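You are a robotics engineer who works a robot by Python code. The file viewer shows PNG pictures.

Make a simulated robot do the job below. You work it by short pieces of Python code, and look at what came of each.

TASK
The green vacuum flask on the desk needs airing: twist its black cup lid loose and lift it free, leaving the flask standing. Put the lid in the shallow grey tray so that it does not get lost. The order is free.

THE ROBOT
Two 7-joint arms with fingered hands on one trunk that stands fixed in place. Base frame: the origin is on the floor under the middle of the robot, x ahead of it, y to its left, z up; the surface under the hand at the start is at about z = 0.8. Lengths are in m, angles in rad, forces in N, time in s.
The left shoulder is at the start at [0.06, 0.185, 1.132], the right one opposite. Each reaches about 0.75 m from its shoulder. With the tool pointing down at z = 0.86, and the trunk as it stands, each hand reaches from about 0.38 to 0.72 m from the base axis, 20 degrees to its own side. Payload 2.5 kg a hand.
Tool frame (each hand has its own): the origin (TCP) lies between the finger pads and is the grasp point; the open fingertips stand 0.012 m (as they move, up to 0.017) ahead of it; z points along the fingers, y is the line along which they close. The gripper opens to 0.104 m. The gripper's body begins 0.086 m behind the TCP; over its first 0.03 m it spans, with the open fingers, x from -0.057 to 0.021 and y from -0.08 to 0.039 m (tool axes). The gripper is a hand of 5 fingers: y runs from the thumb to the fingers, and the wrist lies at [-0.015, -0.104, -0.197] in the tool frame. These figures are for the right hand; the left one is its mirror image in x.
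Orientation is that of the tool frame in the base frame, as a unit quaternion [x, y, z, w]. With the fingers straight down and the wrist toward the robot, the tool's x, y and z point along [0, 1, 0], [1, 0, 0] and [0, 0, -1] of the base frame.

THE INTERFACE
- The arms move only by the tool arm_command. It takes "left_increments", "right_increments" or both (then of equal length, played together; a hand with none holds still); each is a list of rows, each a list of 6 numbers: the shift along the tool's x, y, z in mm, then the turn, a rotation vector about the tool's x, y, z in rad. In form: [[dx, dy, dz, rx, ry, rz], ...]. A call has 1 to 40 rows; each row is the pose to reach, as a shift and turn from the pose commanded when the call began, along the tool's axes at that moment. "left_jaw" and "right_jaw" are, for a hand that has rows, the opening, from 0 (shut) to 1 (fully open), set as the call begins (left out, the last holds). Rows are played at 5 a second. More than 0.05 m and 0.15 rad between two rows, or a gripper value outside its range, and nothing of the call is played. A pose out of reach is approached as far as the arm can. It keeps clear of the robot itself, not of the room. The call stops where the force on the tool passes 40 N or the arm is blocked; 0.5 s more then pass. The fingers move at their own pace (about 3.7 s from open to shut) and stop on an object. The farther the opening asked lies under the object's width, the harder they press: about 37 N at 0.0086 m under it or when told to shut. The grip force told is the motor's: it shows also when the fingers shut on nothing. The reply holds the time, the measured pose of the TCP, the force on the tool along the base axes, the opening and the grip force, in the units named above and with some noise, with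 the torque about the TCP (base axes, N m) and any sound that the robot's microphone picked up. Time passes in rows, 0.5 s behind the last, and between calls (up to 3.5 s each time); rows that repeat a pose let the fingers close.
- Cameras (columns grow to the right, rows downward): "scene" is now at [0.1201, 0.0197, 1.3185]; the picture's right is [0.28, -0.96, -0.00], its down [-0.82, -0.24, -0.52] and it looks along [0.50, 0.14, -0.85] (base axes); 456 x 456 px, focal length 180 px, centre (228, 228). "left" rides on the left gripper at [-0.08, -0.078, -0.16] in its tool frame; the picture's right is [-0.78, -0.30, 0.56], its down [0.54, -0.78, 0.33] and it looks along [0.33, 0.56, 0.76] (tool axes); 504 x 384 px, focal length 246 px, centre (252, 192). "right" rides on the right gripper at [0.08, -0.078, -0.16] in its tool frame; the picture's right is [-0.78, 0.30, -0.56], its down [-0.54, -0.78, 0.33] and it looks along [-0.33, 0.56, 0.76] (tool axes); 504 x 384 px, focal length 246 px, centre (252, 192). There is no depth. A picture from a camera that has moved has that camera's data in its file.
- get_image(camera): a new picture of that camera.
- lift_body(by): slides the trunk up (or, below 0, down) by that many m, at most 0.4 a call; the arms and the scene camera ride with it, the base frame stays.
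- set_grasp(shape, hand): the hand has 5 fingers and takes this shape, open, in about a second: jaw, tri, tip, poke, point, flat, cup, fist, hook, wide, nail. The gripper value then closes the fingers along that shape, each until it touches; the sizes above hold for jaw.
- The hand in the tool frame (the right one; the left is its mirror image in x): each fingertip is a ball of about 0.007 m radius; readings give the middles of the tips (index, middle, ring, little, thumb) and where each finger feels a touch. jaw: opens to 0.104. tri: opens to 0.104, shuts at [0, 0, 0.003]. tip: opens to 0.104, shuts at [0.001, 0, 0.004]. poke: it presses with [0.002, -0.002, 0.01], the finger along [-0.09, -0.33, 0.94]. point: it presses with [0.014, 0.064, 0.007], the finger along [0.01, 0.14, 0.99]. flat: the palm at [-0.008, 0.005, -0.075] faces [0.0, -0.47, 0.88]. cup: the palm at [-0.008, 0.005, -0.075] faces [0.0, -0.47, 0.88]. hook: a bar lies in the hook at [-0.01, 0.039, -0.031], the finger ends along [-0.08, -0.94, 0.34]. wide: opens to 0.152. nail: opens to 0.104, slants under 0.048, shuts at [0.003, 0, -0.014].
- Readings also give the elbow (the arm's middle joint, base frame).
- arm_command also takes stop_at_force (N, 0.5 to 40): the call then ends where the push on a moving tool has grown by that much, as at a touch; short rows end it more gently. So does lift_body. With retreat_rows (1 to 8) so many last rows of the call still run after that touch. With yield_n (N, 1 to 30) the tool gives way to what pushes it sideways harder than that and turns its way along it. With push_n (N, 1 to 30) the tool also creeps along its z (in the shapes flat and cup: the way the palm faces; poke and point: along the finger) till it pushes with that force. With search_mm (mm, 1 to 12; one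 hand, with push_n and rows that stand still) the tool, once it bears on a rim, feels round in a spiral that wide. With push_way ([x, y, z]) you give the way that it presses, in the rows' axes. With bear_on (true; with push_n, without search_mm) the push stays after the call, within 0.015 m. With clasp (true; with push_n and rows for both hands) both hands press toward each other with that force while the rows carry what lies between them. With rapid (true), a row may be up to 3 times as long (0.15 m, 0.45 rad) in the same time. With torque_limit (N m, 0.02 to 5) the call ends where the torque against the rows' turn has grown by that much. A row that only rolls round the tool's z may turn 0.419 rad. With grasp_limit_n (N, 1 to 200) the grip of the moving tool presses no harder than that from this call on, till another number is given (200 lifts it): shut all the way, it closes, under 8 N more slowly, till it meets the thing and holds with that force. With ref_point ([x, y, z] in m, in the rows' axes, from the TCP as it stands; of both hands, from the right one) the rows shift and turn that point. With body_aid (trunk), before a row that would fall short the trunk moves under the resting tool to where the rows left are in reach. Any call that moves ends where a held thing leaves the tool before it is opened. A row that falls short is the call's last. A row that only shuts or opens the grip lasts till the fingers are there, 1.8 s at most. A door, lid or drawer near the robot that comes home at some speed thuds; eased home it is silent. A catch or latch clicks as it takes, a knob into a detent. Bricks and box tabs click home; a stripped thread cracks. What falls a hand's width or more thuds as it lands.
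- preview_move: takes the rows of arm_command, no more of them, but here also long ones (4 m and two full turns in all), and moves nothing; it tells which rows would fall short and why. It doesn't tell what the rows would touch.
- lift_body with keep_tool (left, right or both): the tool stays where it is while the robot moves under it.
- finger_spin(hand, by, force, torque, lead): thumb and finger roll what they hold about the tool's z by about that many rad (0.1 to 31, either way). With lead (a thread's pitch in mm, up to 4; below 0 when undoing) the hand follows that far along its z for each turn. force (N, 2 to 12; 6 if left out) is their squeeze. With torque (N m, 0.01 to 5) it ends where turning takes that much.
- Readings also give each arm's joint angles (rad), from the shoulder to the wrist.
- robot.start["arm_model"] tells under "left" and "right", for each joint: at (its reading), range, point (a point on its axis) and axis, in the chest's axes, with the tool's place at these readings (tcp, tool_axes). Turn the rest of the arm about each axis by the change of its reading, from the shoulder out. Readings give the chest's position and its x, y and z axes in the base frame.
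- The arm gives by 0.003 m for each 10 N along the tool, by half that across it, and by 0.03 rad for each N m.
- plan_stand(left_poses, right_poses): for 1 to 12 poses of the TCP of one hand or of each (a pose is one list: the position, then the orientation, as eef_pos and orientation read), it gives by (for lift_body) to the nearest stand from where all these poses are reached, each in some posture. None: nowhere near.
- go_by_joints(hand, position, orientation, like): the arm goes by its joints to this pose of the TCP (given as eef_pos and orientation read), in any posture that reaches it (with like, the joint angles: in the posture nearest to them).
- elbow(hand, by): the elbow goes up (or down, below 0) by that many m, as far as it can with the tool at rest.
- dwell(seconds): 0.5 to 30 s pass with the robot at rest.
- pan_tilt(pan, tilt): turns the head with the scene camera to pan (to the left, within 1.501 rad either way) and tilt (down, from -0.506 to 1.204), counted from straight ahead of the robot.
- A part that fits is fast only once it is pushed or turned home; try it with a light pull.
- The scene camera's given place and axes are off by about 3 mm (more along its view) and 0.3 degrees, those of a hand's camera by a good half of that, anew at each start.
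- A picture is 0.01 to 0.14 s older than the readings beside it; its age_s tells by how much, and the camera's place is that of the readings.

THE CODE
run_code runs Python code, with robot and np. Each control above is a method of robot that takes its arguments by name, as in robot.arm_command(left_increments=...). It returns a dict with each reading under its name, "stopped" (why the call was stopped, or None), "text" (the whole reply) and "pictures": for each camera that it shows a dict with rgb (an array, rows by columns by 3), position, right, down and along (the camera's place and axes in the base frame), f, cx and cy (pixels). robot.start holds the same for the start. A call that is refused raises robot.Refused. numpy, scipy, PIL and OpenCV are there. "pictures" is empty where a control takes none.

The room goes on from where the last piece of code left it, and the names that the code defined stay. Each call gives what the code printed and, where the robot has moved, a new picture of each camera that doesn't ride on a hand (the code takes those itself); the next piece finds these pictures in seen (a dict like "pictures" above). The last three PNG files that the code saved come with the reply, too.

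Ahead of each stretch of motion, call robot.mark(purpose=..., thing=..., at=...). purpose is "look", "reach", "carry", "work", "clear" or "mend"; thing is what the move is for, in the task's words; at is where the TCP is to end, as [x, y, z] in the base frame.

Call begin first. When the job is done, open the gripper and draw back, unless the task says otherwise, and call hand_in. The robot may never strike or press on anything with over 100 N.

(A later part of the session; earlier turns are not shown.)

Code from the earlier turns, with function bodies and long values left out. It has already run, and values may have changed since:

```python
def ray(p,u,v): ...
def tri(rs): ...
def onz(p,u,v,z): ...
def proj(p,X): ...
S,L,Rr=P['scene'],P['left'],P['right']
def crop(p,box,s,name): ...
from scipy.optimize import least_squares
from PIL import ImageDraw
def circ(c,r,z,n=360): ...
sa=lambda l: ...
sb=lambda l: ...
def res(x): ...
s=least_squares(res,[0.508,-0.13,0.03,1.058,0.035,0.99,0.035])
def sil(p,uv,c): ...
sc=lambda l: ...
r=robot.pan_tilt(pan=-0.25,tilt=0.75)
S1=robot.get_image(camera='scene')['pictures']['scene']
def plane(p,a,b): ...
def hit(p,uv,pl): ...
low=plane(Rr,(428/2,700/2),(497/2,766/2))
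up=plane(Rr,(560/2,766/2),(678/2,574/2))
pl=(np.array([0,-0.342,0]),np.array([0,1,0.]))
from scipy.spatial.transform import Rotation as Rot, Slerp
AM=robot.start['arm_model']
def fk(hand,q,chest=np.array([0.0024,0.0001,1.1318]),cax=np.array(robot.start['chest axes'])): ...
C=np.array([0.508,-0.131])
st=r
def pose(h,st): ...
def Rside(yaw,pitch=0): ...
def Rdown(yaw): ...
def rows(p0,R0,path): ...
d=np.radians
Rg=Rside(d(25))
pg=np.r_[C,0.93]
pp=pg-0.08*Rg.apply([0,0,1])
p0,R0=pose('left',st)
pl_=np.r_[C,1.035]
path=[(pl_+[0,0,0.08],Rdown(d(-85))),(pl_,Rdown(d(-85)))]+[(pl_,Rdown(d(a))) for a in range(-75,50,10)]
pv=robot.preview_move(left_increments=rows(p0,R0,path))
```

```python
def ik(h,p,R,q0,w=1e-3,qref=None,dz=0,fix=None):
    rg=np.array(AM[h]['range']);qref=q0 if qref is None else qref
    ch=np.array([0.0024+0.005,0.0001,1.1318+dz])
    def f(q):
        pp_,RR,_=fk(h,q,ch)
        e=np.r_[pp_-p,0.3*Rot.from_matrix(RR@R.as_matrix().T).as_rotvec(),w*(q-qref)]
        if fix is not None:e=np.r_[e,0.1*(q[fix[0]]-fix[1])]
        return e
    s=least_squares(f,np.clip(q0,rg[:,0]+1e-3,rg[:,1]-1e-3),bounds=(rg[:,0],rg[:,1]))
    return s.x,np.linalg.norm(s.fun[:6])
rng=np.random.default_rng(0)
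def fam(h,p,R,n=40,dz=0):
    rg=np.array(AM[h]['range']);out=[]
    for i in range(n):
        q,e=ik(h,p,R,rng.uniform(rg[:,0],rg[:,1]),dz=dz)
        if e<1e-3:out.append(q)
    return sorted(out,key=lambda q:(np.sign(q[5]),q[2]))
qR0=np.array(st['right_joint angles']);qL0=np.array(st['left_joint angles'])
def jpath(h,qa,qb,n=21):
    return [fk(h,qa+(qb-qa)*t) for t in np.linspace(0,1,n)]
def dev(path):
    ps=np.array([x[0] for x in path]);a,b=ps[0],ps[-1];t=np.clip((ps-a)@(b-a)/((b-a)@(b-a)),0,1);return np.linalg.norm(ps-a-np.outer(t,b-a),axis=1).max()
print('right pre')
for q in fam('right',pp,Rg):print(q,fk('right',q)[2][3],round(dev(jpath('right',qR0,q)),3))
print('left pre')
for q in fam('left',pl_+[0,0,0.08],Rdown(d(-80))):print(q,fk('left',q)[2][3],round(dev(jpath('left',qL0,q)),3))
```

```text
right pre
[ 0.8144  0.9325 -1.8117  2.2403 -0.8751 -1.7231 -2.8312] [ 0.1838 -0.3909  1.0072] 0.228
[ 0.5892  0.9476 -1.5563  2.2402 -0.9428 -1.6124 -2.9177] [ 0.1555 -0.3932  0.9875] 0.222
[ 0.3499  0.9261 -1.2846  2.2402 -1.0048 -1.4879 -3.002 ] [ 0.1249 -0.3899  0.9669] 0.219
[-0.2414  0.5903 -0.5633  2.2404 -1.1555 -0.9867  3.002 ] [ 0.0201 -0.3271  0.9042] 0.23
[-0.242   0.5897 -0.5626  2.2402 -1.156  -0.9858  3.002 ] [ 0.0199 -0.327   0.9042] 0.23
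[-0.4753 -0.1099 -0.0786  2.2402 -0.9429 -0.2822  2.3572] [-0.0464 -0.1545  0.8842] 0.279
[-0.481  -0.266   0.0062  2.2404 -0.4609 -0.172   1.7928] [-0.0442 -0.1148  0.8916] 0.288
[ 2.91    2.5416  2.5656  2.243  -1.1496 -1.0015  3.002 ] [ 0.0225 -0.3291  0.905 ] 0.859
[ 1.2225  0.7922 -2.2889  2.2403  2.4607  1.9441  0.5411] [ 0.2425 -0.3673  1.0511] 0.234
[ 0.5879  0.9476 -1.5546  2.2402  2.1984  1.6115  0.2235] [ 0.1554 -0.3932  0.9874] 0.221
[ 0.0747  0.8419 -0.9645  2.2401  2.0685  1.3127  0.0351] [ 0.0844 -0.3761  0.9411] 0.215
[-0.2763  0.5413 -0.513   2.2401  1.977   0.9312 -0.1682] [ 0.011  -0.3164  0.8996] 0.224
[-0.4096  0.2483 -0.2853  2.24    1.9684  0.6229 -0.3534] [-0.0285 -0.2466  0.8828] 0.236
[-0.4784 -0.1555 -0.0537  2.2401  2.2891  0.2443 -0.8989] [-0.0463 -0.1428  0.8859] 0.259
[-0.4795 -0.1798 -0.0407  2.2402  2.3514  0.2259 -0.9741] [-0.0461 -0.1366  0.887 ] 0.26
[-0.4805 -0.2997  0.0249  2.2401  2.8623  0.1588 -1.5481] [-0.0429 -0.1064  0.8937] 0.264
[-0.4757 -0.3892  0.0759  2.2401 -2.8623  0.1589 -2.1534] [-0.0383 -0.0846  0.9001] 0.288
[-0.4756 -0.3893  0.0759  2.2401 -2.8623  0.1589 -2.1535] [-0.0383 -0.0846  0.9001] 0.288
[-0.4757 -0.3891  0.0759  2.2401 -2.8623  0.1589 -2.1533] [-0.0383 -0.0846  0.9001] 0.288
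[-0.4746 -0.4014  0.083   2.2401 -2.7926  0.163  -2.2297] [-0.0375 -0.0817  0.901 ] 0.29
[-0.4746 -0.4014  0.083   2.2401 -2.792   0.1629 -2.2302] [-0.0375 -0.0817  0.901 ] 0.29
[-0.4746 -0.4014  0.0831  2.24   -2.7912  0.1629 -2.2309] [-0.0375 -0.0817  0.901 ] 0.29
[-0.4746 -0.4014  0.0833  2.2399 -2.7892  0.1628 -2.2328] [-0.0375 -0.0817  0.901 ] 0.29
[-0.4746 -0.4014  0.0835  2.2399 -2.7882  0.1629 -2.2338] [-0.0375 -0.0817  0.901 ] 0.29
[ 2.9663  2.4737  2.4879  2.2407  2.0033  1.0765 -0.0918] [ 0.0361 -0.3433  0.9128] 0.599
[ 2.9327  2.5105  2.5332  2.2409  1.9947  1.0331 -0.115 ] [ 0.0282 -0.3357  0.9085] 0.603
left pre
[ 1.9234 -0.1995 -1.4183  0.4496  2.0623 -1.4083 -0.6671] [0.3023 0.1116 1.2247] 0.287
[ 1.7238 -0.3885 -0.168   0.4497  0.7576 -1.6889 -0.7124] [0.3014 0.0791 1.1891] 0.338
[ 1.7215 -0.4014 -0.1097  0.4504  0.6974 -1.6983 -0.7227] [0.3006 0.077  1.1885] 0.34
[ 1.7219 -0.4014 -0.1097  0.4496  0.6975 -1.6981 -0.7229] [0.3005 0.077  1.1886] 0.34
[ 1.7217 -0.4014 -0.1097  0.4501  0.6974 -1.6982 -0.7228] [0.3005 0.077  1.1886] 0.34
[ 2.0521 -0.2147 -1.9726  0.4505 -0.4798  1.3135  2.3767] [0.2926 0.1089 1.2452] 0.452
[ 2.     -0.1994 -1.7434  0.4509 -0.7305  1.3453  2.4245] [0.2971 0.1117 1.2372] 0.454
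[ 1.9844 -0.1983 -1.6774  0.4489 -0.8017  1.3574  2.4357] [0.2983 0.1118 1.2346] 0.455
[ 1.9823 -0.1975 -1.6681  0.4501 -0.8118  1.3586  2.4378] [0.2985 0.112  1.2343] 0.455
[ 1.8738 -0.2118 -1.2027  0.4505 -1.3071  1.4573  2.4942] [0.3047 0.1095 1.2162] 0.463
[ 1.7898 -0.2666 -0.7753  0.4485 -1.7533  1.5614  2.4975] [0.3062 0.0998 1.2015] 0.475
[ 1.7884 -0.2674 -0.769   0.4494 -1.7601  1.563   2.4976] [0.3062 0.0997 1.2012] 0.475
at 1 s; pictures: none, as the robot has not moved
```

```python
def segd(Pn,a,b):
    a=np.array(a);b=np.array(b);t=np.clip((Pn-a)@(b-a)/max((b-a)@(b-a),1e-9),0,1);return np.linalg.norm(Pn-a-np.outer(t,b-a),axis=1)
LAMP=[((0.347,-0.342,0.83),(0.304,-0.342,1.08),0.02),((0.304,-0.32,1.08),(0.304,-0.37,1.08),0.02),((0.304,-0.342,1.08),(0.51,-0.342,1.212),0.02),((0.525,-0.342,1.23),(0.54,-0.342,1.19),0.035),((0.56,-0.342,1.14),(0.56,-0.342,1.14),0.08),((0.347,-0.342,0.76),(0.347,-0.342,0.76),0.10)]
FLASK=[((C[0],C[1],0.8),(C[0],C[1],1.04),0.039)]
def body(h,q,dz=0):
    p,R,pts=fk(h,q,np.array([0.0074,0,1.1318+dz]));sx=1 if h=='right' else -1
    Pn=[];rr=[]
    for a,b,r_ in [(pts[1],pts[3],0.055),(pts[3],pts[5],0.047),(pts[5],pts[6],0.045)]:
        for t in np.linspace(0,1,8):Pn.append(a+(b-a)*t);rr.append(r_)
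    for x,y,z,r_ in [(0.08,-0.078,-0.16,0.03),(-0.015,-0.04,-0.115,0.04),(-0.015,0,-0.085,0.04),(0.005,0.045,-0.06,0.018),(-0.04,0.045,-0.065,0.018),(0.006,0.062,-0.03,0.012),(0.006,0.059,0.003,0.008),(-0.028,0.06,0,0.008),(-0.045,0.058,-0.019,0.008),(0,-0.06,0.002,0.008),(0,-0.055,-0.03,0.013),(0,-0.04,-0.065,0.018)]:
        Pn.append(p+R@np.array([sx*x,y,z]));rr.append(r_)
    return np.array(Pn),np.array(rr)
def clear(h,q,obs,dz=0):
    Pn,rr=body(h,q,dz);return min((segd(Pn,a,b)-rr-r_).min() for a,b,r_ in obs)
def jclear(h,qa,qb,obs,dz=0):return min(clear(h,qa+(qb-qa)*t,obs,dz) for t in np.linspace(0,1,31))
for dz in [0,0.08,0.15]:
  for yaw in [15,25,35]:
    Rg=Rside(d(yaw));pp=pg-0.08*Rg.apply([0,0,1])
    for q2 in [0.3,0.55]:
      for seed in [[-0.2,0.5,-0.5,2.2,2,0.9,-0.17],[-0.2,0.5,-0.5,2.2,-1.15,-0.9,-2.9],[-0.2,0.5,-0.5,2.2,-2.7,0.5,-1.7]]:
        q,e=ik('right',pp,Rg,np.array(seed),dz=dz,fix=(1,q2))
        if e<1e-3 and abs(q[1]-q2)<0.1:print(dz,yaw,q.round(2),'dev %.3f lamp %.3f flask %.3f'%(dev(jpath('right',qR0,q)),jclear('right',qR0,q,LAMP,dz),jclear('right',qR0,q,FLASK,dz)))
```

```text
0 15 [-0.26  0.3  -0.58  2.19  1.81  1.06 -0.27] dev 0.238 lamp -0.048 flask 0.008
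0 15 [-0.02  0.55 -0.87  2.19  1.93  1.39 -0.16] dev 0.227 lamp -0.064 flask 0.018
0 25 [-0.39  0.3  -0.32  2.24  1.96  0.68 -0.32] dev 0.234 lamp -0.048 flask -0.019
0 25 [-0.27  0.55 -0.52  2.24  1.98  0.94 -0.16] dev 0.223 lamp -0.065 flask -0.001
0 35 [-0.43  0.3  -0.09  2.22  2.35  0.34 -0.57] dev 0.228 lamp -0.049 flask -0.023
0 35 [-0.39  0.55 -0.25  2.22  2.12  0.55 -0.18] dev 0.214 lamp -0.064 flask -0.020
0.08 15 [-0.26  0.3  -0.61  1.88  1.61  1.04  0.09] dev 0.216 lamp -0.033 flask 0.012
0.08 15 [ 0.02  0.55 -1.01  1.88  1.85  1.42  0.16] dev 0.202 lamp -0.038 flask 0.017
0.08 15 [ 0.02  0.55 -1.01  1.88 -1.29 -1.42 -2.99] dev 0.249 lamp -0.038 flask -0.043
0.08 15 [ 0.02  0.55 -1.01  1.88 -1.29 -1.41 -2.99] dev 0.249 lamp -0.038 flask -0.043
0.08 25 [-0.38  0.3  -0.37  1.92  1.55  0.66  0.18] dev 0.215 lamp -0.036 flask -0.007
0.08 25 [-0.38  0.3  -0.37  1.92 -1.59 -0.66 -2.96] dev 0.248 lamp -0.036 flask -0.046
0.08 25 [-0.38  0.3  -0.37  1.92 -1.59 -0.66 -2.96] dev 0.248 lamp -0.036 flask -0.046
0.08 25 [-0.23  0.55 -0.65  1.92  1.72  0.96  0.21] dev 0.201 lamp -0.038 flask -0.000
0.08 25 [-0.23  0.55 -0.65  1.92 -1.42 -0.96 -2.93] dev 0.233 lamp -0.038 flask -0.047
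0.08 25 [-0.23  0.55 -0.65  1.92 -1.42 -0.96 -2.93] dev 0.233 lamp -0.038 flask -0.047
0.08 35 [-0.42  0.3  -0.16  1.91  1.36  0.31  0.43] dev 0.209 lamp -0.036 flask -0.024
0.08 35 [-0.42  0.3  -0.16  1.91 -1.78 -0.31 -2.71] dev 0.232 lamp -0.036 flask -0.045
0.08 35 [-0.42  0.3  -0.16  1.91 -1.78 -0.31 -2.71] dev 0.232 lamp -0.036 flask -0.045
0.08 35 [-0.34  0.55 -0.4   1.91  1.6   0.58  0.37] dev 0.193 lamp -0.037 flask -0.020
0.08 35 [-0.34  0.55 -0.4   1.91 -1.55 -0.58 -2.77] dev 0.217 lamp -0.037 flask -0.049
0.08 35 [-0.34  0.55 -0.4   1.91 -1.55 -0.58 -2.77] dev 0.217 lamp -0.037 flask -0.049
0.15 15 [-0.16  0.3  -0.71  1.54  1.52  1.13  0.39] dev 0.195 lamp -0.002 flask 0.013
0.15 15 [-0.16  0.3  -0.71  1.54 -1.62 -1.13 -2.75] dev 0.265 lamp -0.002 flask -0.056
0.15 15 [-0.16  0.3  -0.71  1.54 -1.62 -1.13 -2.75] dev 0.265 lamp -0.002 flask -0.056
0.15 15 [ 0.37  0.54 -1.54  1.54  2.08  1.68  0.51] dev 0.182 lamp -0.003 flask 0.013
0.15 15 [ 0.37  0.54 -1.54  1.54 -1.07 -1.68 -2.63] dev 0.263 lamp -0.003 flask -0.051
0.15 15 [ 0.35  0.54 -1.52  1.54 -1.08 -1.67 -2.63] dev 0.263 lamp -0.003 flask -0.051
0.15 25 [-0.29  0.3  -0.46  1.59  1.29  0.77  0.55] dev 0.197 lamp -0.003 flask 0.004
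0.15 25 [-0.29  0.3  -0.46  1.59 -1.85 -0.77 -2.59] dev 0.252 lamp -0.003 flask -0.053
0.15 25 [-0.29  0.3  -0.46  1.58 -1.85 -0.77 -2.59] dev 0.252 lamp -0.003 flask -0.053
0.15 25 [-0.07  0.55 -0.89  1.59  1.63  1.1   0.51] dev 0.180 lamp -0.005 flask 0.012
0.15 25 [-0.07  0.55 -0.89  1.59 -1.51 -1.1  -2.63] dev 0.241 lamp -0.005 flask -0.057
0.15 25 [-0.07  0.55 -0.88  1.59 -1.51 -1.1  -2.63] dev 0.241 lamp -0.005 flask -0.057
0.15 35 [-0.32  0.3  -0.26  1.57  0.89  0.49  0.94] dev 0.196 lamp -0.003 flask -0.006
0.15 35 [-0.32  0.3  -0.26  1.57 -2.25 -0.49 -2.2 ] dev 0.240 lamp -0.003 flask -0.072
0.15 35 [-0.32  0.3  -0.26  1.57 -2.25 -0.49 -2.2 ] dev 0.240 lamp -0.003 flask -0.072
0.15 35 [-0.2   0.55 -0.6   1.57  1.35  0.75  0.73] dev 0.177 lamp -0.011 flask -0.003
0.15 35 [-0.2   0.55 -0.6   1.57 -1.79 -0.75 -2.41] dev 0.226 lamp -0.011 flask -0.072
0.15 35 [-0.2   0.55 -0.6   1.57 -1.79 -0.75 -2.41] dev 0.226 lamp -0.011 flask -0.072
at 1 s; pictures: none, as the robot has not moved
```

```python
print('cream thing',tri([ray(S,222/3,112/3),ray(L,140/2,382/2)]))
def cart(pa,Ra,pb,Rb,n,via=None,rot_end=1.0):
    sl=Slerp([0,1],Rot.concatenate([Ra,Rb]));out=[]
    for t in np.linspace(0,1,n+1)[1:]:
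        p=pa+(pb-pa)*t if via is None else (1-t)**2*pa+2*t*(1-t)*np.array(via)+t*t*pb
        out.append((p,sl(min(1,t/rot_end))))
    return out
def sim(h,q,path,dz=0):
    qs=[]
    for p,R in path:
        q,e=ik(h,p,R,q,w=3e-3,dz=dz);qs.append((q,e))
    return qs
DZ=0.14
Rg=Rside(d(25));pp=pg-0.08*Rg.apply([0,0,1])
pR,RR0=pose('right',st);pL,RL0=pose('left',st)
up=np.array([0,0,DZ])
qRk=sim('right',qR0,cart(pR+up,RR0,pR,RR0,8),DZ)[-1][0];qLk=sim('left',qL0,cart(pL+up,RL0,pL,RL0,8),DZ)[-1][0]
print(qRk,qLk)
path=cart(pR,RR0,pp,Rg,16,via=[0.41,-0.14,1.15],rot_end=0.8)+cart(pp,Rg,pg,Rg,3)
for (q,e),(p,R) in zip(sim('right',qRk,path,DZ),path):
    print(p,q.round(2),'%.4f'%e,body('right',q,DZ)[0][7].round(3),'lamp %.3f flask %.3f'%(clear('right',q,LAMP,DZ),clear('right',q,FLASK,DZ)))
print(robot.preview_move(right_increments=rows(pR+up,RR0,[(pR,RR0)]+path))['text'])
for qs_,nm in [(qL0,'ride'),(qLk,'keep')]:
  for tgt in [(0.508,-0.131,1.13),(0.5,-0.05,1.15),(0.5,0.1,1.2),(0.45,0.3,1.2)]:
    for yaw in [-80,-50,-20]:
        best=[]
        for q3 in [-2.2,-1.8,-1.4,-1.0,-0.6,-0.2]:
            q,e=ik('left',np.array(tgt),Rdown(d(yaw)),np.array([1.5,0,q3,0.8,2,-1.3,-0.6]),dz=DZ,fix=(2,q3))
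            if e<1e-3:best.append((round(dev(jpath('left',qs_,q)),3),list(q.round(2))))
        if best:print(nm,tgt,yaw,min(best)[0],np.array(min(best)[1]))
```

```text
cream thing (array([1.3097, 1.2981, 1.0016]), [np.float64(0.0030264367259343022), np.float64(0.003026436725934578)])
[ 1.9418  0.7979 -1.1958  2.0111 -1.6703  1.8123 -1.9775] [-0.2925  2.1269  0.6213  1.7698  1.8325 -1.1405  0.5443]
[ 0.4108 -0.1324  1.2551] [ 1.88  0.9  -1.18  2.14 -1.73  1.72 -1.84] 0.0000 [ 0.236 -0.385  1.335] lamp 0.132 flask 0.173
[ 0.411  -0.1337  1.2389] [ 1.81  0.99 -1.17  2.27 -1.82  1.63 -1.69] 0.0000 [ 0.22  -0.402  1.318] lamp 0.124 flask 0.161
[ 0.4114 -0.1351  1.2219] [ 1.73  1.09 -1.18  2.4  -1.94  1.54 -1.54] 0.0000 [ 0.202 -0.417  1.301] lamp 0.115 flask 0.146
[ 0.412  -0.1366  1.2041] [ 1.63  1.18 -1.21  2.51 -2.11  1.44 -1.37] 0.0000 [ 0.183 -0.428  1.286] lamp 0.104 flask 0.130
[ 0.4129 -0.1383  1.1855] [ 1.5   1.22 -1.23  2.51 -2.28  1.34 -1.25] 0.0189 [ 0.173 -0.433  1.271] lamp 0.086 flask 0.112
[ 0.4139 -0.1401  1.1662] [ 1.33  1.26 -1.24  2.51 -2.52  1.22 -1.1 ] 0.0340 [ 0.162 -0.437  1.254] lamp 0.069 flask 0.090
[ 0.4151 -0.142   1.146 ] [ 0.62  1.18 -0.75  2.51 -2.86  1.18 -1.06] 0.0410 [ 0.142 -0.431  1.187] lamp 0.061 flask 0.066
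[ 0.4166 -0.144   1.1251] [-0.05 -0.4   0.28  2.51 -2.86  1.2  -2.69] 0.0347 [ 0.07  -0.085  1.02 ] lamp 0.073 flask 0.047
[ 0.4182 -0.1462  1.1035] [-0.29 -0.4   0.19  2.51 -2.84  0.89 -2.59] 0.0162 [ 0.01  -0.084  1.027] lamp 0.078 flask 0.045
[ 0.4201 -0.1485  1.081 ] [-0.44 -0.4   0.14  2.47 -2.8   0.65 -2.52] 0.0000 [-0.025 -0.083  1.037] lamp 0.070 flask 0.048
[ 0.4221 -0.1509  1.0578] [-0.51 -0.38  0.11  2.34 -2.69  0.37 -2.5 ] 0.0000 [-0.042 -0.088  1.042] lamp 0.072 flask 0.042
[ 0.4244 -0.1534  1.0338] [-0.53 -0.32  0.06  2.18 -2.6   0.11 -2.45] 0.0000 [-0.049 -0.101  1.041] lamp 0.084 flask 0.043
[ 0.4269 -0.1561  1.009 ] [-0.51 -0.26  0.02  2.02 -2.56 -0.12 -2.37] 0.0000 [-0.047 -0.118  1.034] lamp 0.093 flask 0.047
[ 0.4295 -0.1589  0.9834] [-0.48 -0.19  0.    1.9  -2.55 -0.21 -2.32] 0.0000 [-0.042 -0.136  1.028] lamp 0.090 flask 0.048
[ 0.4324 -0.1618  0.9571] [-0.45 -0.12 -0.02  1.78 -2.55 -0.31 -2.27] 0.0000 [-0.034 -0.152  1.021] lamp 0.080 flask 0.049
[ 0.4355 -0.1648  0.93  ] [-0.4  -0.07 -0.05  1.64 -2.55 -0.41 -2.21] 0.0000 [-0.022 -0.166  1.016] lamp 0.058 flask 0.050
[ 0.4597 -0.1535  0.93  ] [-0.31 -0.11 -0.04  1.57 -2.56 -0.39 -2.24] 0.0000 [-0.    -0.155  1.01 ] lamp 0.073 flask 0.031
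[ 0.4838 -0.1423  0.93  ] [-0.23 -0.15 -0.03  1.5  -2.56 -0.39 -2.27] 0.0000 [ 0.023 -0.145  1.007] lamp 0.091 flask 0.017
[ 0.508 -0.131  0.93 ] [-0.14 -0.18 -0.03  1.42 -2.57 -0.39 -2.3 ] 0.0000 [ 0.047 -0.137  1.006] lamp 0.108 flask 0.006
right hand would fall short: row 6, 7, 8, 9, 10, 11, 12, 13, 14, 15, 16, 17, 18, 19, 20 (row 6: joint 4 at its end (1 is at the shoulder); short by 0.016 m and 0.122 rad; another posture of the arm reaches the last pose; with body_aid the robot looks for a place from which the rows are in reach)
right fingertips at the last pose, as now bent (base frame): [[0.535, -0.181, 0.797], [0.537, -0.181, 0.78], [0.533, -0.183, 0.763], [0.515, -0.189, 0.748], [0.485, -0.075, 0.792]]
ride (0.508, -0.131, 1.13) -80 0.266 [ 1.97 -0.1  -2.2   0.88  2.79 -0.88 -0.83]
ride (0.508, -0.131, 1.13) -50 0.254 [ 2.1  -0.06 -2.2   1.22  2.24 -0.6   0.16]
ride (0.508, -0.131, 1.13) -20 0.264 [ 2.17 -0.16 -2.2   1.29  1.8  -0.76  1.08]
ride (0.5, -0.05, 1.15) -80 0.232 [ 2.08  0.18 -2.2   1.18  2.75 -0.86 -0.87]
ride (0.5, -0.05, 1.15) -50 0.227 [ 2.19  0.23 -2.2   1.48  2.18 -0.6   0.12]
ride (0.5, -0.05, 1.15) -20 0.237 [ 2.27  0.13 -2.2   1.59  1.71 -0.75  1.09]
ride (0.5, 0.1, 1.2) -80 0.231 [ 2.19  0.55 -2.2   1.23  2.69 -1.14 -1.04]
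ride (0.5, 0.1, 1.2) -50 0.218 [ 2.3   0.66 -2.2   1.56  2.28 -0.84 -0.25]
ride (0.5, 0.1, 1.2) -20 0.224 [ 2.38  0.63 -2.2   1.75  1.78 -0.86  0.69]
ride (0.45, 0.3, 1.2) -80 0.222 [ 1.36  0.91 -0.6   1.17  1.75 -1.98 -1.02]
ride (0.45, 0.3, 1.2) -50 0.194 [ 1.24  1.12 -0.6   1.52  1.71 -1.67 -0.48]
ride (0.45, 0.3, 1.2) -20 0.182 [ 0.98  0.99 -0.2   1.79  1.27 -1.81  0.08]
keep (0.508, -0.131, 1.13) -80 0.138 [ 1.97 -0.1  -2.2   0.88  2.79 -0.88 -0.83]
keep (0.508, -0.131, 1.13) -50 0.117 [ 2.1  -0.06 -2.2   1.22  2.24 -0.6   0.16]
keep (0.508, -0.131, 1.13) -20 0.124 [ 2.17 -0.16 -2.2   1.29  1.8  -0.76  1.08]
keep (0.5, -0.05, 1.15) -80 0.108 [ 2.08  0.18 -2.2   1.18  2.75 -0.86 -0.87]
keep (0.5, -0.05, 1.15) -50 0.093 [ 2.19  0.23 -2.2   1.48  2.18 -0.6   0.12]
keep (0.5, -0.05, 1.15) -20 0.099 [ 2.27  0.13 -2.2   1.59  1.71 -0.75  1.09]
keep (0.5, 0.1, 1.2) -80 0.11 [ 2.19  0.55 -2.2   1.23  2.69 -1.14 -1.04]
keep (0.5, 0.1, 1.2) -50 0.091 [ 2.3   0.66 -2.2   1.56  2.28 -0.84 -0.25]
keep (0.5, 0.1, 1.2) -20 0.091 [ 2.38  0.63 -2.2   1.75  1.78 -0.86  0.69]
keep (0.45, 0.3, 1.2) -80 0.124 [ 2.26  1.01 -2.2   1.17  2.52 -1.52 -1.31]
keep (0.45, 0.3, 1.2) -50 0.118 [ 2.41  1.21 -2.2   1.51  2.22 -1.23 -0.66]
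keep (0.45, 0.3, 1.2) -20 0.108 [ 1.19  1.22 -0.6   1.79  1.47 -1.56  0.13]
at 1 s; pictures: scene
```

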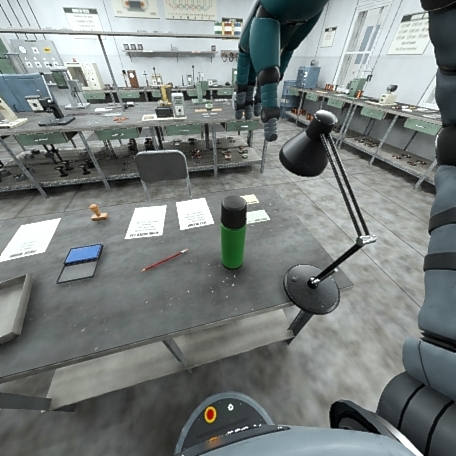

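```python
for DZ in [0.12,0.14,0.16]:
  up=np.array([0,0,DZ])
  qRk=sim('right',qR0,cart(pR+up,RR0,pR,RR0,8),DZ)[-1][0]
  for yaw in [15,25]:
    Rg=Rside(d(yaw));pp=pg-0.08*Rg.apply([0,0,1])
    for q2 in [0.25,0.35,0.5]:
        q,e=ik('right',pp,Rg,np.array([-0.2,0.5,-0.5,2.2,2,0.9,-0.17]),dz=DZ,fix=(1,q2))
        if e<1e-3 and abs(q[1]-q2)<0.1:print(DZ,yaw,q.round(2),body('right',q,DZ)[0][7].round(3),'dev %.3f lamp %.3f flask %.3f'%(dev(jpath('right',qRk,q)),jclear('right',qRk,q,LAMP,DZ),jclear('right',qRk,q,FLASK,DZ)))
DZ=0.14;up=np.array([0,0,DZ])
qRk=sim('right',qR0,cart(pR+up,RR0,pR,RR0,8),DZ)[-1][0]
Rg=Rside(d(22));pp=pg-0.08*Rg.apply([0,0,1])
qT,e=ik('right',pp,Rg,np.array([-0.2,0.5,-0.5,2.2,2,0.9,-0.17]),dz=DZ,fix=(1,0.35))
for t in np.linspace(0,1,16):
    q=qRk+(qT-qRk)*t;p,R,pts=fk('right',q,np.array([0.0074,0,1.1318+DZ]))
    print(p.round(3),R[:,2].round(2),'elb',pts[3].round(3),'wr',pts[5].round(3),'lamp %.3f flask %.3f'%(clear('right',q,LAMP,DZ),clear('right',q,FLASK,DZ)))
print('left range')
q=np.array([2.0,-0.06,-1.8,1.0,2.2,-0.9,-0.3])
for a in range(-105,50,10):
    q,e=ik('left',pl_,Rdown(d(a)),q,w=3e-3,dz=DZ);print(a,q.round(2),'%.4f'%e,body('left',q,DZ)[0][7].round(3))
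```

```text
0.12 15 [-0.25  0.25 -0.59  1.69  1.49  1.02  0.27] [ 0.013 -0.242  0.992] dev 0.236 lamp -0.020 flask 0.018
0.12 15 [-0.17  0.35 -0.73  1.69  1.6   1.15  0.26] [ 0.034 -0.266  0.995] dev 0.232 lamp -0.017 flask 0.020
0.12 15 [ 0.02  0.5  -1.03  1.69  1.8   1.39  0.3 ] [ 0.08  -0.3    1.007] dev 0.228 lamp -0.012 flask 0.022
0.12 25 [-0.36  0.25 -0.36  1.74  1.32  0.65  0.43] [-0.011 -0.246  0.999] dev 0.232 lamp -0.019 flask 0.014
0.12 25 [-0.31  0.35 -0.47  1.74  1.44  0.77  0.39] [ 0.002 -0.27   1.002] dev 0.228 lamp -0.015 flask 0.015
0.12 25 [-0.21  0.5  -0.67  1.74  1.6   0.95  0.38] [ 0.029 -0.304  1.011] dev 0.222 lamp -0.011 flask 0.018
0.14 15 [-0.22  0.25 -0.62  1.59  1.46  1.05  0.35] [ 0.021 -0.241  1.01 ] dev 0.234 lamp -0.008 flask 0.013
0.14 15 [-0.14  0.35 -0.78  1.59  1.59  1.18  0.35] [ 0.043 -0.265  1.014] dev 0.230 lamp -0.005 flask 0.015
0.14 15 [ 0.1   0.5  -1.14  1.59  1.84  1.45  0.39] [ 0.096 -0.299  1.028] dev 0.227 lamp -0.003 flask 0.017
0.14 25 [-0.33  0.25 -0.38  1.64  1.25  0.69  0.53] [-0.004 -0.245  1.016] dev 0.229 lamp -0.007 flask 0.009
0.14 25 [-0.28  0.35 -0.51  1.64  1.38  0.8   0.49] [ 0.01  -0.269  1.02 ] dev 0.225 lamp -0.003 flask 0.011
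0.14 25 [-0.16  0.5  -0.74  1.64  1.57  1.    0.47] [ 0.039 -0.303  1.029] dev 0.220 lamp -0.003 flask 0.013
0.16 15 [-0.18  0.25 -0.66  1.49  1.44  1.08  0.44] [ 0.031 -0.241  1.029] dev 0.232 lamp 0.004 flask 0.009
0.16 15 [-0.09  0.35 -0.84  1.49  1.6   1.23  0.43] [ 0.055 -0.264  1.033] dev 0.228 lamp 0.007 flask 0.011
0.16 15 [ 0.22  0.5  -1.34  1.49  1.94  1.56  0.49] [ 0.123 -0.298  1.052] dev 0.227 lamp 0.006 flask 0.011
0.16 25 [-0.29  0.25 -0.41  1.53  1.19  0.74  0.63] [ 0.005 -0.245  1.034] dev 0.226 lamp 0.006 flask 0.004
0.16 25 [-0.24  0.35 -0.55  1.53  1.34  0.85  0.58] [ 0.02  -0.269  1.038] dev 0.222 lamp 0.009 flask 0.006
0.16 25 [-0.1   0.5  -0.82  1.53  1.56  1.05  0.55] [ 0.052 -0.302  1.048] dev 0.218 lamp 0.003 flask 0.008
[ 0.411 -0.131  1.271] [-0. -0. -1.] elb [ 0.249 -0.366  1.352] wr [ 0.307 -0.146  1.468] lamp 0.142 flask 0.184
[ 0.374 -0.088  1.229] [-0.29  0.19 -0.94] elb [ 0.264 -0.36   1.326] wr [ 0.332 -0.143  1.442] lamp 0.155 flask 0.137
[ 0.331 -0.05   1.208] [-0.56  0.36 -0.75] elb [ 0.274 -0.354  1.297] wr [ 0.354 -0.14   1.411] lamp 0.125 flask 0.141
[ 0.289 -0.019  1.208] [-0.75  0.48 -0.45] elb [ 0.28  -0.348  1.267] wr [ 0.373 -0.137  1.378] lamp 0.095 flask 0.165
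[0.257 0.004 1.226] [-0.82  0.56 -0.1 ] elb [ 0.282 -0.342  1.235] wr [ 0.389 -0.135  1.342] lamp 0.068 flask 0.199
[0.242 0.017 1.255] [-0.77  0.59  0.26] elb [ 0.278 -0.336  1.203] wr [ 0.4   -0.134  1.303] lamp 0.043 flask 0.195
[0.245 0.021 1.286] [-0.59  0.59  0.56] elb [ 0.27  -0.329  1.171] wr [ 0.406 -0.132  1.263] lamp 0.021 flask 0.158
[0.266 0.017 1.312] [-0.32  0.56  0.77] elb [ 0.257 -0.323  1.14 ] wr [ 0.407 -0.132  1.22 ] lamp 0.002 flask 0.121
[0.303 0.004 1.324] [-0.01  0.52  0.86] elb [ 0.239 -0.316  1.112] wr [ 0.403 -0.131  1.177] lamp -0.002 flask 0.087
[ 0.348 -0.014  1.319] [0.28 0.48 0.83] elb [ 0.216 -0.309  1.085] wr [ 0.393 -0.131  1.134] lamp 0.006 flask 0.063
[ 0.395 -0.036  1.293] [0.53 0.45 0.72] elb [ 0.189 -0.303  1.062] wr [ 0.377 -0.132  1.091] lamp 0.023 flask 0.054
[ 0.436 -0.061  1.246] [0.7  0.44 0.56] elb [ 0.159 -0.296  1.044] wr [ 0.356 -0.132  1.05 ] lamp 0.050 flask 0.065
[ 0.465 -0.088  1.182] [0.81 0.43 0.39] elb [ 0.126 -0.289  1.029] wr [ 0.328 -0.133  1.011] lamp 0.079 flask 0.056
[ 0.476 -0.114  1.104] [0.87 0.43 0.23] elb [ 0.091 -0.282  1.02 ] wr [ 0.295 -0.135  0.974] lamp 0.084 flask 0.028
[ 0.466 -0.139  1.018] [0.9  0.42 0.11] elb [ 0.054 -0.275  1.016] wr [ 0.256 -0.136  0.942] lamp 0.105 flask 0.012
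[ 0.434 -0.161  0.93 ] [ 0.93  0.37 -0.  ] elb [ 0.017 -0.268  1.018] wr [ 0.212 -0.138  0.915] lamp 0.061 flask 0.050
left range
-105 [ 1.5  -0.34 -1.7   0.17  2.3  -1.34 -1.42] 0.0062 [0.311 0.076 1.252]
-95 [ 1.54 -0.16 -1.74  0.55  2.27 -1.12 -1.12] 0.0001 [0.327 0.121 1.259]
-85 [ 1.59 -0.06 -1.82  0.81  2.22 -0.92 -0.83] 0.0001 [0.332 0.15  1.271]
-75 [ 1.65 -0.01 -1.92  0.98  2.17 -0.75 -0.54] 0.0001 [0.333 0.163 1.288]
-65 [ 1.75 -0.01 -2.06  1.11  2.11 -0.59 -0.23] 0.0001 [0.331 0.165 1.31 ]
-55 [ 1.86 -0.06 -2.22  1.2   2.07 -0.46  0.12] 0.0001 [0.324 0.152 1.338]
-45 [ 1.99 -0.17 -2.41  1.26  2.06 -0.34  0.46] 0.0001 [0.311 0.125 1.366]
-35 [ 2.1  -0.31 -2.57  1.3   2.08 -0.28  0.79] 0.0001 [0.292 0.092 1.385]
-25 [ 2.12 -0.36 -2.57  1.31  1.89 -0.37  1.16] 0.0001 [0.285 0.08  1.387]
-15 [ 2.12 -0.4  -2.55  1.29  1.83 -0.49  1.39] 0.0000 [0.28  0.069 1.385]
-5 [ 2.07 -0.4  -2.47  1.24  1.74 -0.68  1.56] 0.0000 [0.285 0.067 1.375]
5 [ 2.   -0.4  -2.37  1.16  1.68 -0.89  1.68] 0.0000 [0.291 0.066 1.36 ]
15 [ 1.89 -0.4  -2.25  1.06  1.58 -1.11  1.76] 0.0001 [0.297 0.064 1.337]
25 [ 1.73 -0.4  -2.03  0.91  1.36 -1.37  1.82] 0.0002 [0.304 0.062 1.301]
35 [ 1.47 -0.4  -1.6   0.81  0.87 -1.67  1.81] 0.0066 [0.303 0.06  1.248]
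45 [ 1.46 -0.4  -1.57  0.8   0.87 -1.75  1.94] 0.0212 [0.303 0.06  1.246]
at 1 s; pictures: none, as the robot has not moved
```

```python
def show(r,keys=None):
    print('stopped:',r['stopped']);print(r['text'])
robot.mark(purpose="reach",thing="green vacuum flask",at=[0.508,-0.131,0.93])
st=robot.lift_body(by=0.14,keep_tool="both");show(st)
```

```text
stopped: None
time_s: 4.0
left_eef_pos: [0.4566, 0.2882, 1.2604]
left_orientation: [0.707, 0.708, -0.001, 0.0]
left_wrist_force: [-1.0, -0.6, -1.1]
left_ft_torque: [-0.01, 0.01, 0.03]
left_width: 0.1036
left_grip_force: 0.0
left_shape: jaw
left_fingertips: [[-0.006, 0.058, 0.0029], [0.012, 0.0579, 0.0038], [0.0278, 0.0605, -0.0001], [0.043, 0.057, -0.018], [-0.0005, -0.0593, 0.0024]]
left_joint angles: [-0.286, 2.128, 0.62, 1.772, 1.833, -1.141, 0.546]
left_elbow: [0.1193, 0.4069, 1.4125]
right_eef_pos: [0.4107, -0.1296, 1.2697]
right_orientation: [0.707, 0.707, -0.002, 0.0]
right_wrist_force: [0.2, -0.2, -0.3]
right_ft_torque: [-0.01, 0.0, -0.01]
right_width: 0.1036
right_grip_force: 0.0
right_shape: jaw
right_fingertips: [[0.0055, 0.0582, 0.004], [-0.0113, 0.0591, 0.0034], [-0.0278, 0.0587, 0.0008], [-0.043, 0.0566, -0.0196], [-0.0006, -0.0584, 0.0013]]
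right_joint angles: [1.946, 0.801, -1.194, 2.014, -1.669, 1.812, -1.976]
right_elbow: [0.2441, -0.3666, 1.3518]
trunk travel left (down, up): [-0.827, 0.023]
chest position: [0.0041, 0.0012, 1.2723]
chest axes: [[1.0, 0.0, -0.0032], [0.0, 1.0, -0.0006], [0.0032, 0.0006, 1.0]]
head pan, tilt: [-0.25, 0.752]
at 4 s; pictures: scene
```

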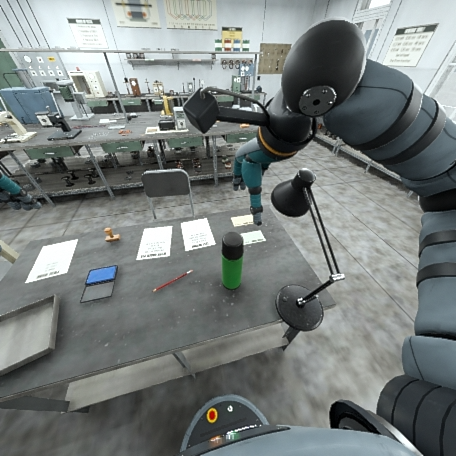

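```python
S2=robot.get_image(camera='scene')['pictures']['scene']
def overlay(p,box,s,name,curves):
    im=crop(p,box,s,name);dr=ImageDraw.Draw(im)
    for X in curves:
        uv=(proj(p,X)-box[:2])*s;dr.line([tuple(x) for x in uv],fill=(255,0,0),width=1)
    im.save(name)
overlay(S2,(200,150,380,340),6,'a.png',[circ(C,0.029,1.063),circ(C,0.0365,0.998),circ(C,0.037,0.805)]+[np.array([a,b]) for a,b,_ in LAMP[:4]])
DZ=0.1405;CH=np.array([0.009,0.001,1.1318+DZ])
def rod(a,t):
    K=np.array([[0,-a[2],a[1]],[a[2],0,-a[0]],[-a[1],a[0],0]]);return np.eye(3)+np.sin(t)*K+(1-np.cos(t))*K@K
MM={h:(np.array(AM[h]['point']),np.array(AM[h]['axis'])/np.linalg.norm(AM[h]['axis'],axis=1)[:,None],np.array(AM[h]['at']),np.array(AM[h]['tcp']),np.array(AM[h]['tool_axes']).T,np.array(AM[h]['range'])) for h in AM}
CAX=np.array(st['chest axes']).T
def fkj(h,q):
    Pn,A,at,tcp,TA,_=MM[h];R=CAX.copy();t=CH.copy();pts=np.zeros((7,3));ax=np.zeros((7,3))
    for i in range(7):
        pts[i]=R@Pn[i]+t;ax[i]=R@A[i];Ri=rod(A[i],q[i]-at[i]);t=t+R@(Pn[i]-Ri@Pn[i]);R=R@Ri
    p=R@tcp+t
    return p,R@TA,pts,np.vstack([np.cross(ax,p-pts).T,ax.T])
HP=np.array([(0.08,-0.078,-0.16,0.03),(-0.015,-0.04,-0.115,0.04),(-0.015,0,-0.085,0.04),(0.005,0.045,-0.06,0.018),(-0.04,0.045,-0.065,0.018),(0.006,0.062,-0.03,0.012),(0.006,0.059,0.003,0.008),(-0.028,0.06,0,0.008),(-0.045,0.058,-0.019,0.008),(0,-0.06,0.002,0.008),(0,-0.055,-0.03,0.013),(0,-0.04,-0.065,0.018)])
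def body2(h,p,R,pts):
    t=np.linspace(0,1,7)[:,None];sx=np.array([1 if h=='right' else -1,1,1])
    return np.vstack([pts[1]+(pts[3]-pts[1])*t,pts[3]+(pts[5]-pts[3])*t,pts[6:7],p+(HP[:,:3]*sx)@R.T]),np.r_[[0.055]*7,[0.047]*7,0.045,HP[:,3]]
def cl(B,obs):return min((segd(B[0],a,b)-B[1]-r_).min() for a,b,r_ in obs)
def sim2(h,q,path,it=2):
    out=[];q=q.copy()
    for p,R in path:
        Rm=R.as_matrix()
        for k in range(it):
            pc,Rc,pts,J=fkj(h,q);E=Rm@Rc.T
            e=np.r_[p-pc,0.5*np.array([E[2,1]-E[1,2],E[0,2]-E[2,0],E[1,0]-E[0,1]])]
            q=q+J.T@np.linalg.solve(J@J.T+1e-5*np.eye(6),e)
        pc,Rc,pts,J=fkj(h,q);out.append((q.copy(),pc,Rc,pts))
    return out
qR=np.array(st['right_joint angles']);pR,RR0=pose('right',st)
def mk(x,n=24):
    Rg=Rside(x[12]);zz=Rg.apply([0,0,1]);pp=pg-0.075*zz
    rv=(RR0.inv()*Rg).as_rotvec();out=[]
    for t in np.linspace(0,1,n+1)[1:]:
        b1=3*t*(1-t)**2;b2=3*t*t*(1-t)
        out.append((pR+(pp-pR)*t+b1*x[0:3]*0.1+b2*x[3:6]*0.1,RR0*Rot.from_rotvec(rv*t+b1*x[6:9]+b2*x[9:12])))
    return out,[(pg-k*zz,Rg) for k in (0.05,0.025,0)]
def cost(x,verbose=False):
    a,b=mk(x);o=sim2('right',qR,a+b);rg=MM['right'][5];res=[];qp=qR
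    for i,(q,p,R,pts) in enumerate(o):
        B=body2('right',p,R,pts);c1=cl(B,LAMP);c2=cl(B,FLASK)
        lim=np.maximum(0,np.maximum(rg[:,0]+0.2-q,q-rg[:,1]+0.2))
        res+=list(5*lim)+[40*max(0,0.06-c1),40*max(0,0.035-c2) if i<len(a) else 0]+list(1.0*(q-qp));qp=q
        if verbose:print(i,p.round(3),R[:,2].round(2),q.round(2),'elb',pts[3].round(3),'lamp %.3f flask %.3f'%(c1,c2))
    return np.r_[res,0.25*x[:12],2*(x[12]-d(22))]
import time;t0=time.time()
x0=np.zeros(13);x0[0]=1.0;x0[3]=0.3;x0[12]=d(22)
so=least_squares(cost,x0,max_nfev=25,diff_step=None);print(so.x,so.cost,time.time()-t0);cost(so.x,True)
a,b=mk(so.x)
print(robot.preview_move(right_increments=rows(pR,RR0,a+b))['text'])
```

```text
[-1.6475  1.1749  2.0405  1.187  -0.2159 -3.6656  0.9674  1.1061  0.6939  0.9268 -0.5865  2.2679 -0.3674] 6.9570641504141335 5.693093776702881
0 [ 0.394 -0.115  1.277] [-0.04  0.17 -0.99] [ 1.95  0.8  -1.15  2.03 -1.58  1.83 -1.72] elb [ 0.249 -0.366  1.354] lamp 0.154 flask 0.190
1 [ 0.381 -0.103  1.277] [-0.05  0.31 -0.95] [ 1.94  0.81 -1.13  2.07 -1.51  1.83 -1.47] elb [ 0.247 -0.368  1.353] lamp 0.165 flask 0.188
2 [ 0.372 -0.094  1.271] [-0.03  0.42 -0.91] [ 1.94  0.82 -1.13  2.12 -1.48  1.82 -1.22] elb [ 0.246 -0.37   1.351] lamp 0.174 flask 0.182
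3 [ 0.366 -0.086  1.258] [ 0.02  0.5  -0.87] [ 1.92  0.82 -1.14  2.18 -1.47  1.81 -0.97] elb [ 0.247 -0.37   1.348] lamp 0.178 flask 0.173
4 [ 0.364 -0.08   1.241] [ 0.08  0.55 -0.83] [ 1.9   0.81 -1.18  2.24 -1.48  1.8  -0.73] elb [ 0.251 -0.368  1.344] lamp 0.176 flask 0.159
5 [ 0.365 -0.077  1.219] [ 0.14  0.57 -0.81] [ 1.87  0.79 -1.22  2.28 -1.51  1.8  -0.49] elb [ 0.257 -0.364  1.339] lamp 0.170 flask 0.141
6 [ 0.368 -0.074  1.194] [ 0.21  0.57 -0.79] [ 1.84  0.76 -1.29  2.32 -1.55  1.79 -0.28] elb [ 0.265 -0.357  1.333] lamp 0.159 flask 0.121
7 [ 0.373 -0.074  1.166] [ 0.28  0.54 -0.79] [ 1.79  0.72 -1.36  2.32 -1.62  1.8  -0.08] elb [ 0.275 -0.348  1.323] lamp 0.145 flask 0.102
8 [ 0.38  -0.074  1.135] [ 0.34  0.5  -0.79] [ 1.73  0.67 -1.44  2.31 -1.69  1.8   0.1 ] elb [ 0.286 -0.337  1.311] lamp 0.129 flask 0.084
9 [ 0.388 -0.076  1.104] [ 0.39  0.45 -0.8 ] [ 1.67  0.62 -1.52  2.26 -1.76  1.8   0.25] elb [ 0.296 -0.325  1.296] lamp 0.112 flask 0.071
10 [ 0.397 -0.078  1.071] [ 0.44  0.38 -0.81] [ 1.6   0.57 -1.59  2.19 -1.83  1.8   0.37] elb [ 0.304 -0.313  1.28 ] lamp 0.096 flask 0.064
11 [ 0.407 -0.081  1.039] [ 0.47  0.31 -0.83] [ 1.54  0.51 -1.65  2.1  -1.89  1.79  0.47] elb [ 0.31  -0.3    1.263] lamp 0.081 flask 0.060
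12 [ 0.417 -0.084  1.007] [ 0.5   0.23 -0.83] [ 1.48  0.45 -1.71  1.99 -1.95  1.78  0.54] elb [ 0.315 -0.285  1.246] lamp 0.070 flask 0.056
13 [ 0.427 -0.088  0.978] [ 0.53  0.14 -0.84] [ 1.42  0.39 -1.75  1.87 -1.99  1.77  0.6 ] elb [ 0.319 -0.27   1.229] lamp 0.063 flask 0.052
14 [ 0.436 -0.092  0.95 ] [ 0.55  0.06 -0.83] [ 1.36  0.33 -1.79  1.74 -2.03  1.76  0.65] elb [ 0.321 -0.253  1.214] lamp 0.062 flask 0.047
15 [ 0.445 -0.096  0.926] [ 0.57 -0.02 -0.82] [ 1.31  0.26 -1.84  1.6  -2.07  1.76  0.68] elb [ 0.321 -0.235  1.199] lamp 0.066 flask 0.041
16 [ 0.452 -0.1    0.905] [ 0.6  -0.11 -0.8 ] [ 1.26  0.18 -1.88  1.46 -2.11  1.75  0.72] elb [ 0.32  -0.215  1.185] lamp 0.074 flask 0.034
17 [ 0.458 -0.103  0.889] [ 0.63 -0.18 -0.76] [ 1.22  0.1  -1.92  1.33 -2.16  1.76  0.75] elb [ 0.317 -0.194  1.172] lamp 0.081 flask 0.029
18 [ 0.462 -0.106  0.878] [ 0.67 -0.26 -0.7 ] [ 1.17  0.03 -1.98  1.21 -2.21  1.77  0.78] elb [ 0.311 -0.173  1.16 ] lamp 0.092 flask 0.027
19 [ 0.463 -0.108  0.874] [ 0.72 -0.32 -0.62] [ 1.12 -0.05 -2.04  1.11 -2.26  1.8   0.82] elb [ 0.304 -0.154  1.148] lamp 0.105 flask 0.026
20 [ 0.462 -0.109  0.876] [ 0.77 -0.37 -0.52] [ 1.08 -0.12 -2.12  1.02 -2.32  1.85  0.88] elb [ 0.295 -0.136  1.137] lamp 0.115 flask 0.027
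21 [ 0.457 -0.108  0.885] [ 0.84 -0.39 -0.38] [ 1.03 -0.18 -2.2   0.96 -2.39  1.92  0.94] elb [ 0.284 -0.121  1.127] lamp 0.115 flask 0.030
22 [ 0.45  -0.107  0.903] [ 0.89 -0.39 -0.21] [ 0.98 -0.23 -2.3   0.92 -2.46  2.02  1.01] elb [ 0.273 -0.109  1.116] lamp 0.119 flask 0.037
23 [ 0.438 -0.104  0.93 ] [ 0.93 -0.36 -0.  ] [ 0.94 -0.26 -2.41  0.9  -2.53  2.15  1.1 ] elb [ 0.264 -0.102  1.108] lamp 0.126 flask 0.046
24 [ 0.461 -0.113  0.93 ] [ 0.93 -0.36  0.  ] [ 0.95 -0.26 -2.42  0.82 -2.54  2.07  1.05] elb [ 0.266 -0.103  1.11 ] lamp 0.125 flask 0.028
25 [ 0.485 -0.122  0.93 ] [ 0.93 -0.36  0.  ] [ 0.95 -0.26 -2.43  0.72 -2.55  1.99  0.99] elb [ 0.266 -0.103  1.11 ] lamp 0.127 flask 0.016
26 [ 0.508 -0.131  0.93 ] [ 0.93 -0.36  0.  ] [ 0.93 -0.27 -2.45  0.58 -2.57  1.89  0.93] elb [ 0.262 -0.099  1.107] lamp 0.129 flask 0.006
right hand would fall short: row 24, 25 (row 24: joint 3, 6 at its end (1 is at the shoulder); short by 0.014 m and 0.105 rad; another posture of the arm reaches the last pose; with body_aid the robot looks for a place from which the rows are in reach)
right fingertips at the last pose, as now bent (base frame): [[0.49, -0.187, 0.938], [0.49, -0.188, 0.921], [0.487, -0.187, 0.904], [0.47, -0.178, 0.889], [0.531, -0.077, 0.933]]
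at 4 s; pictures: scene, a.png
```

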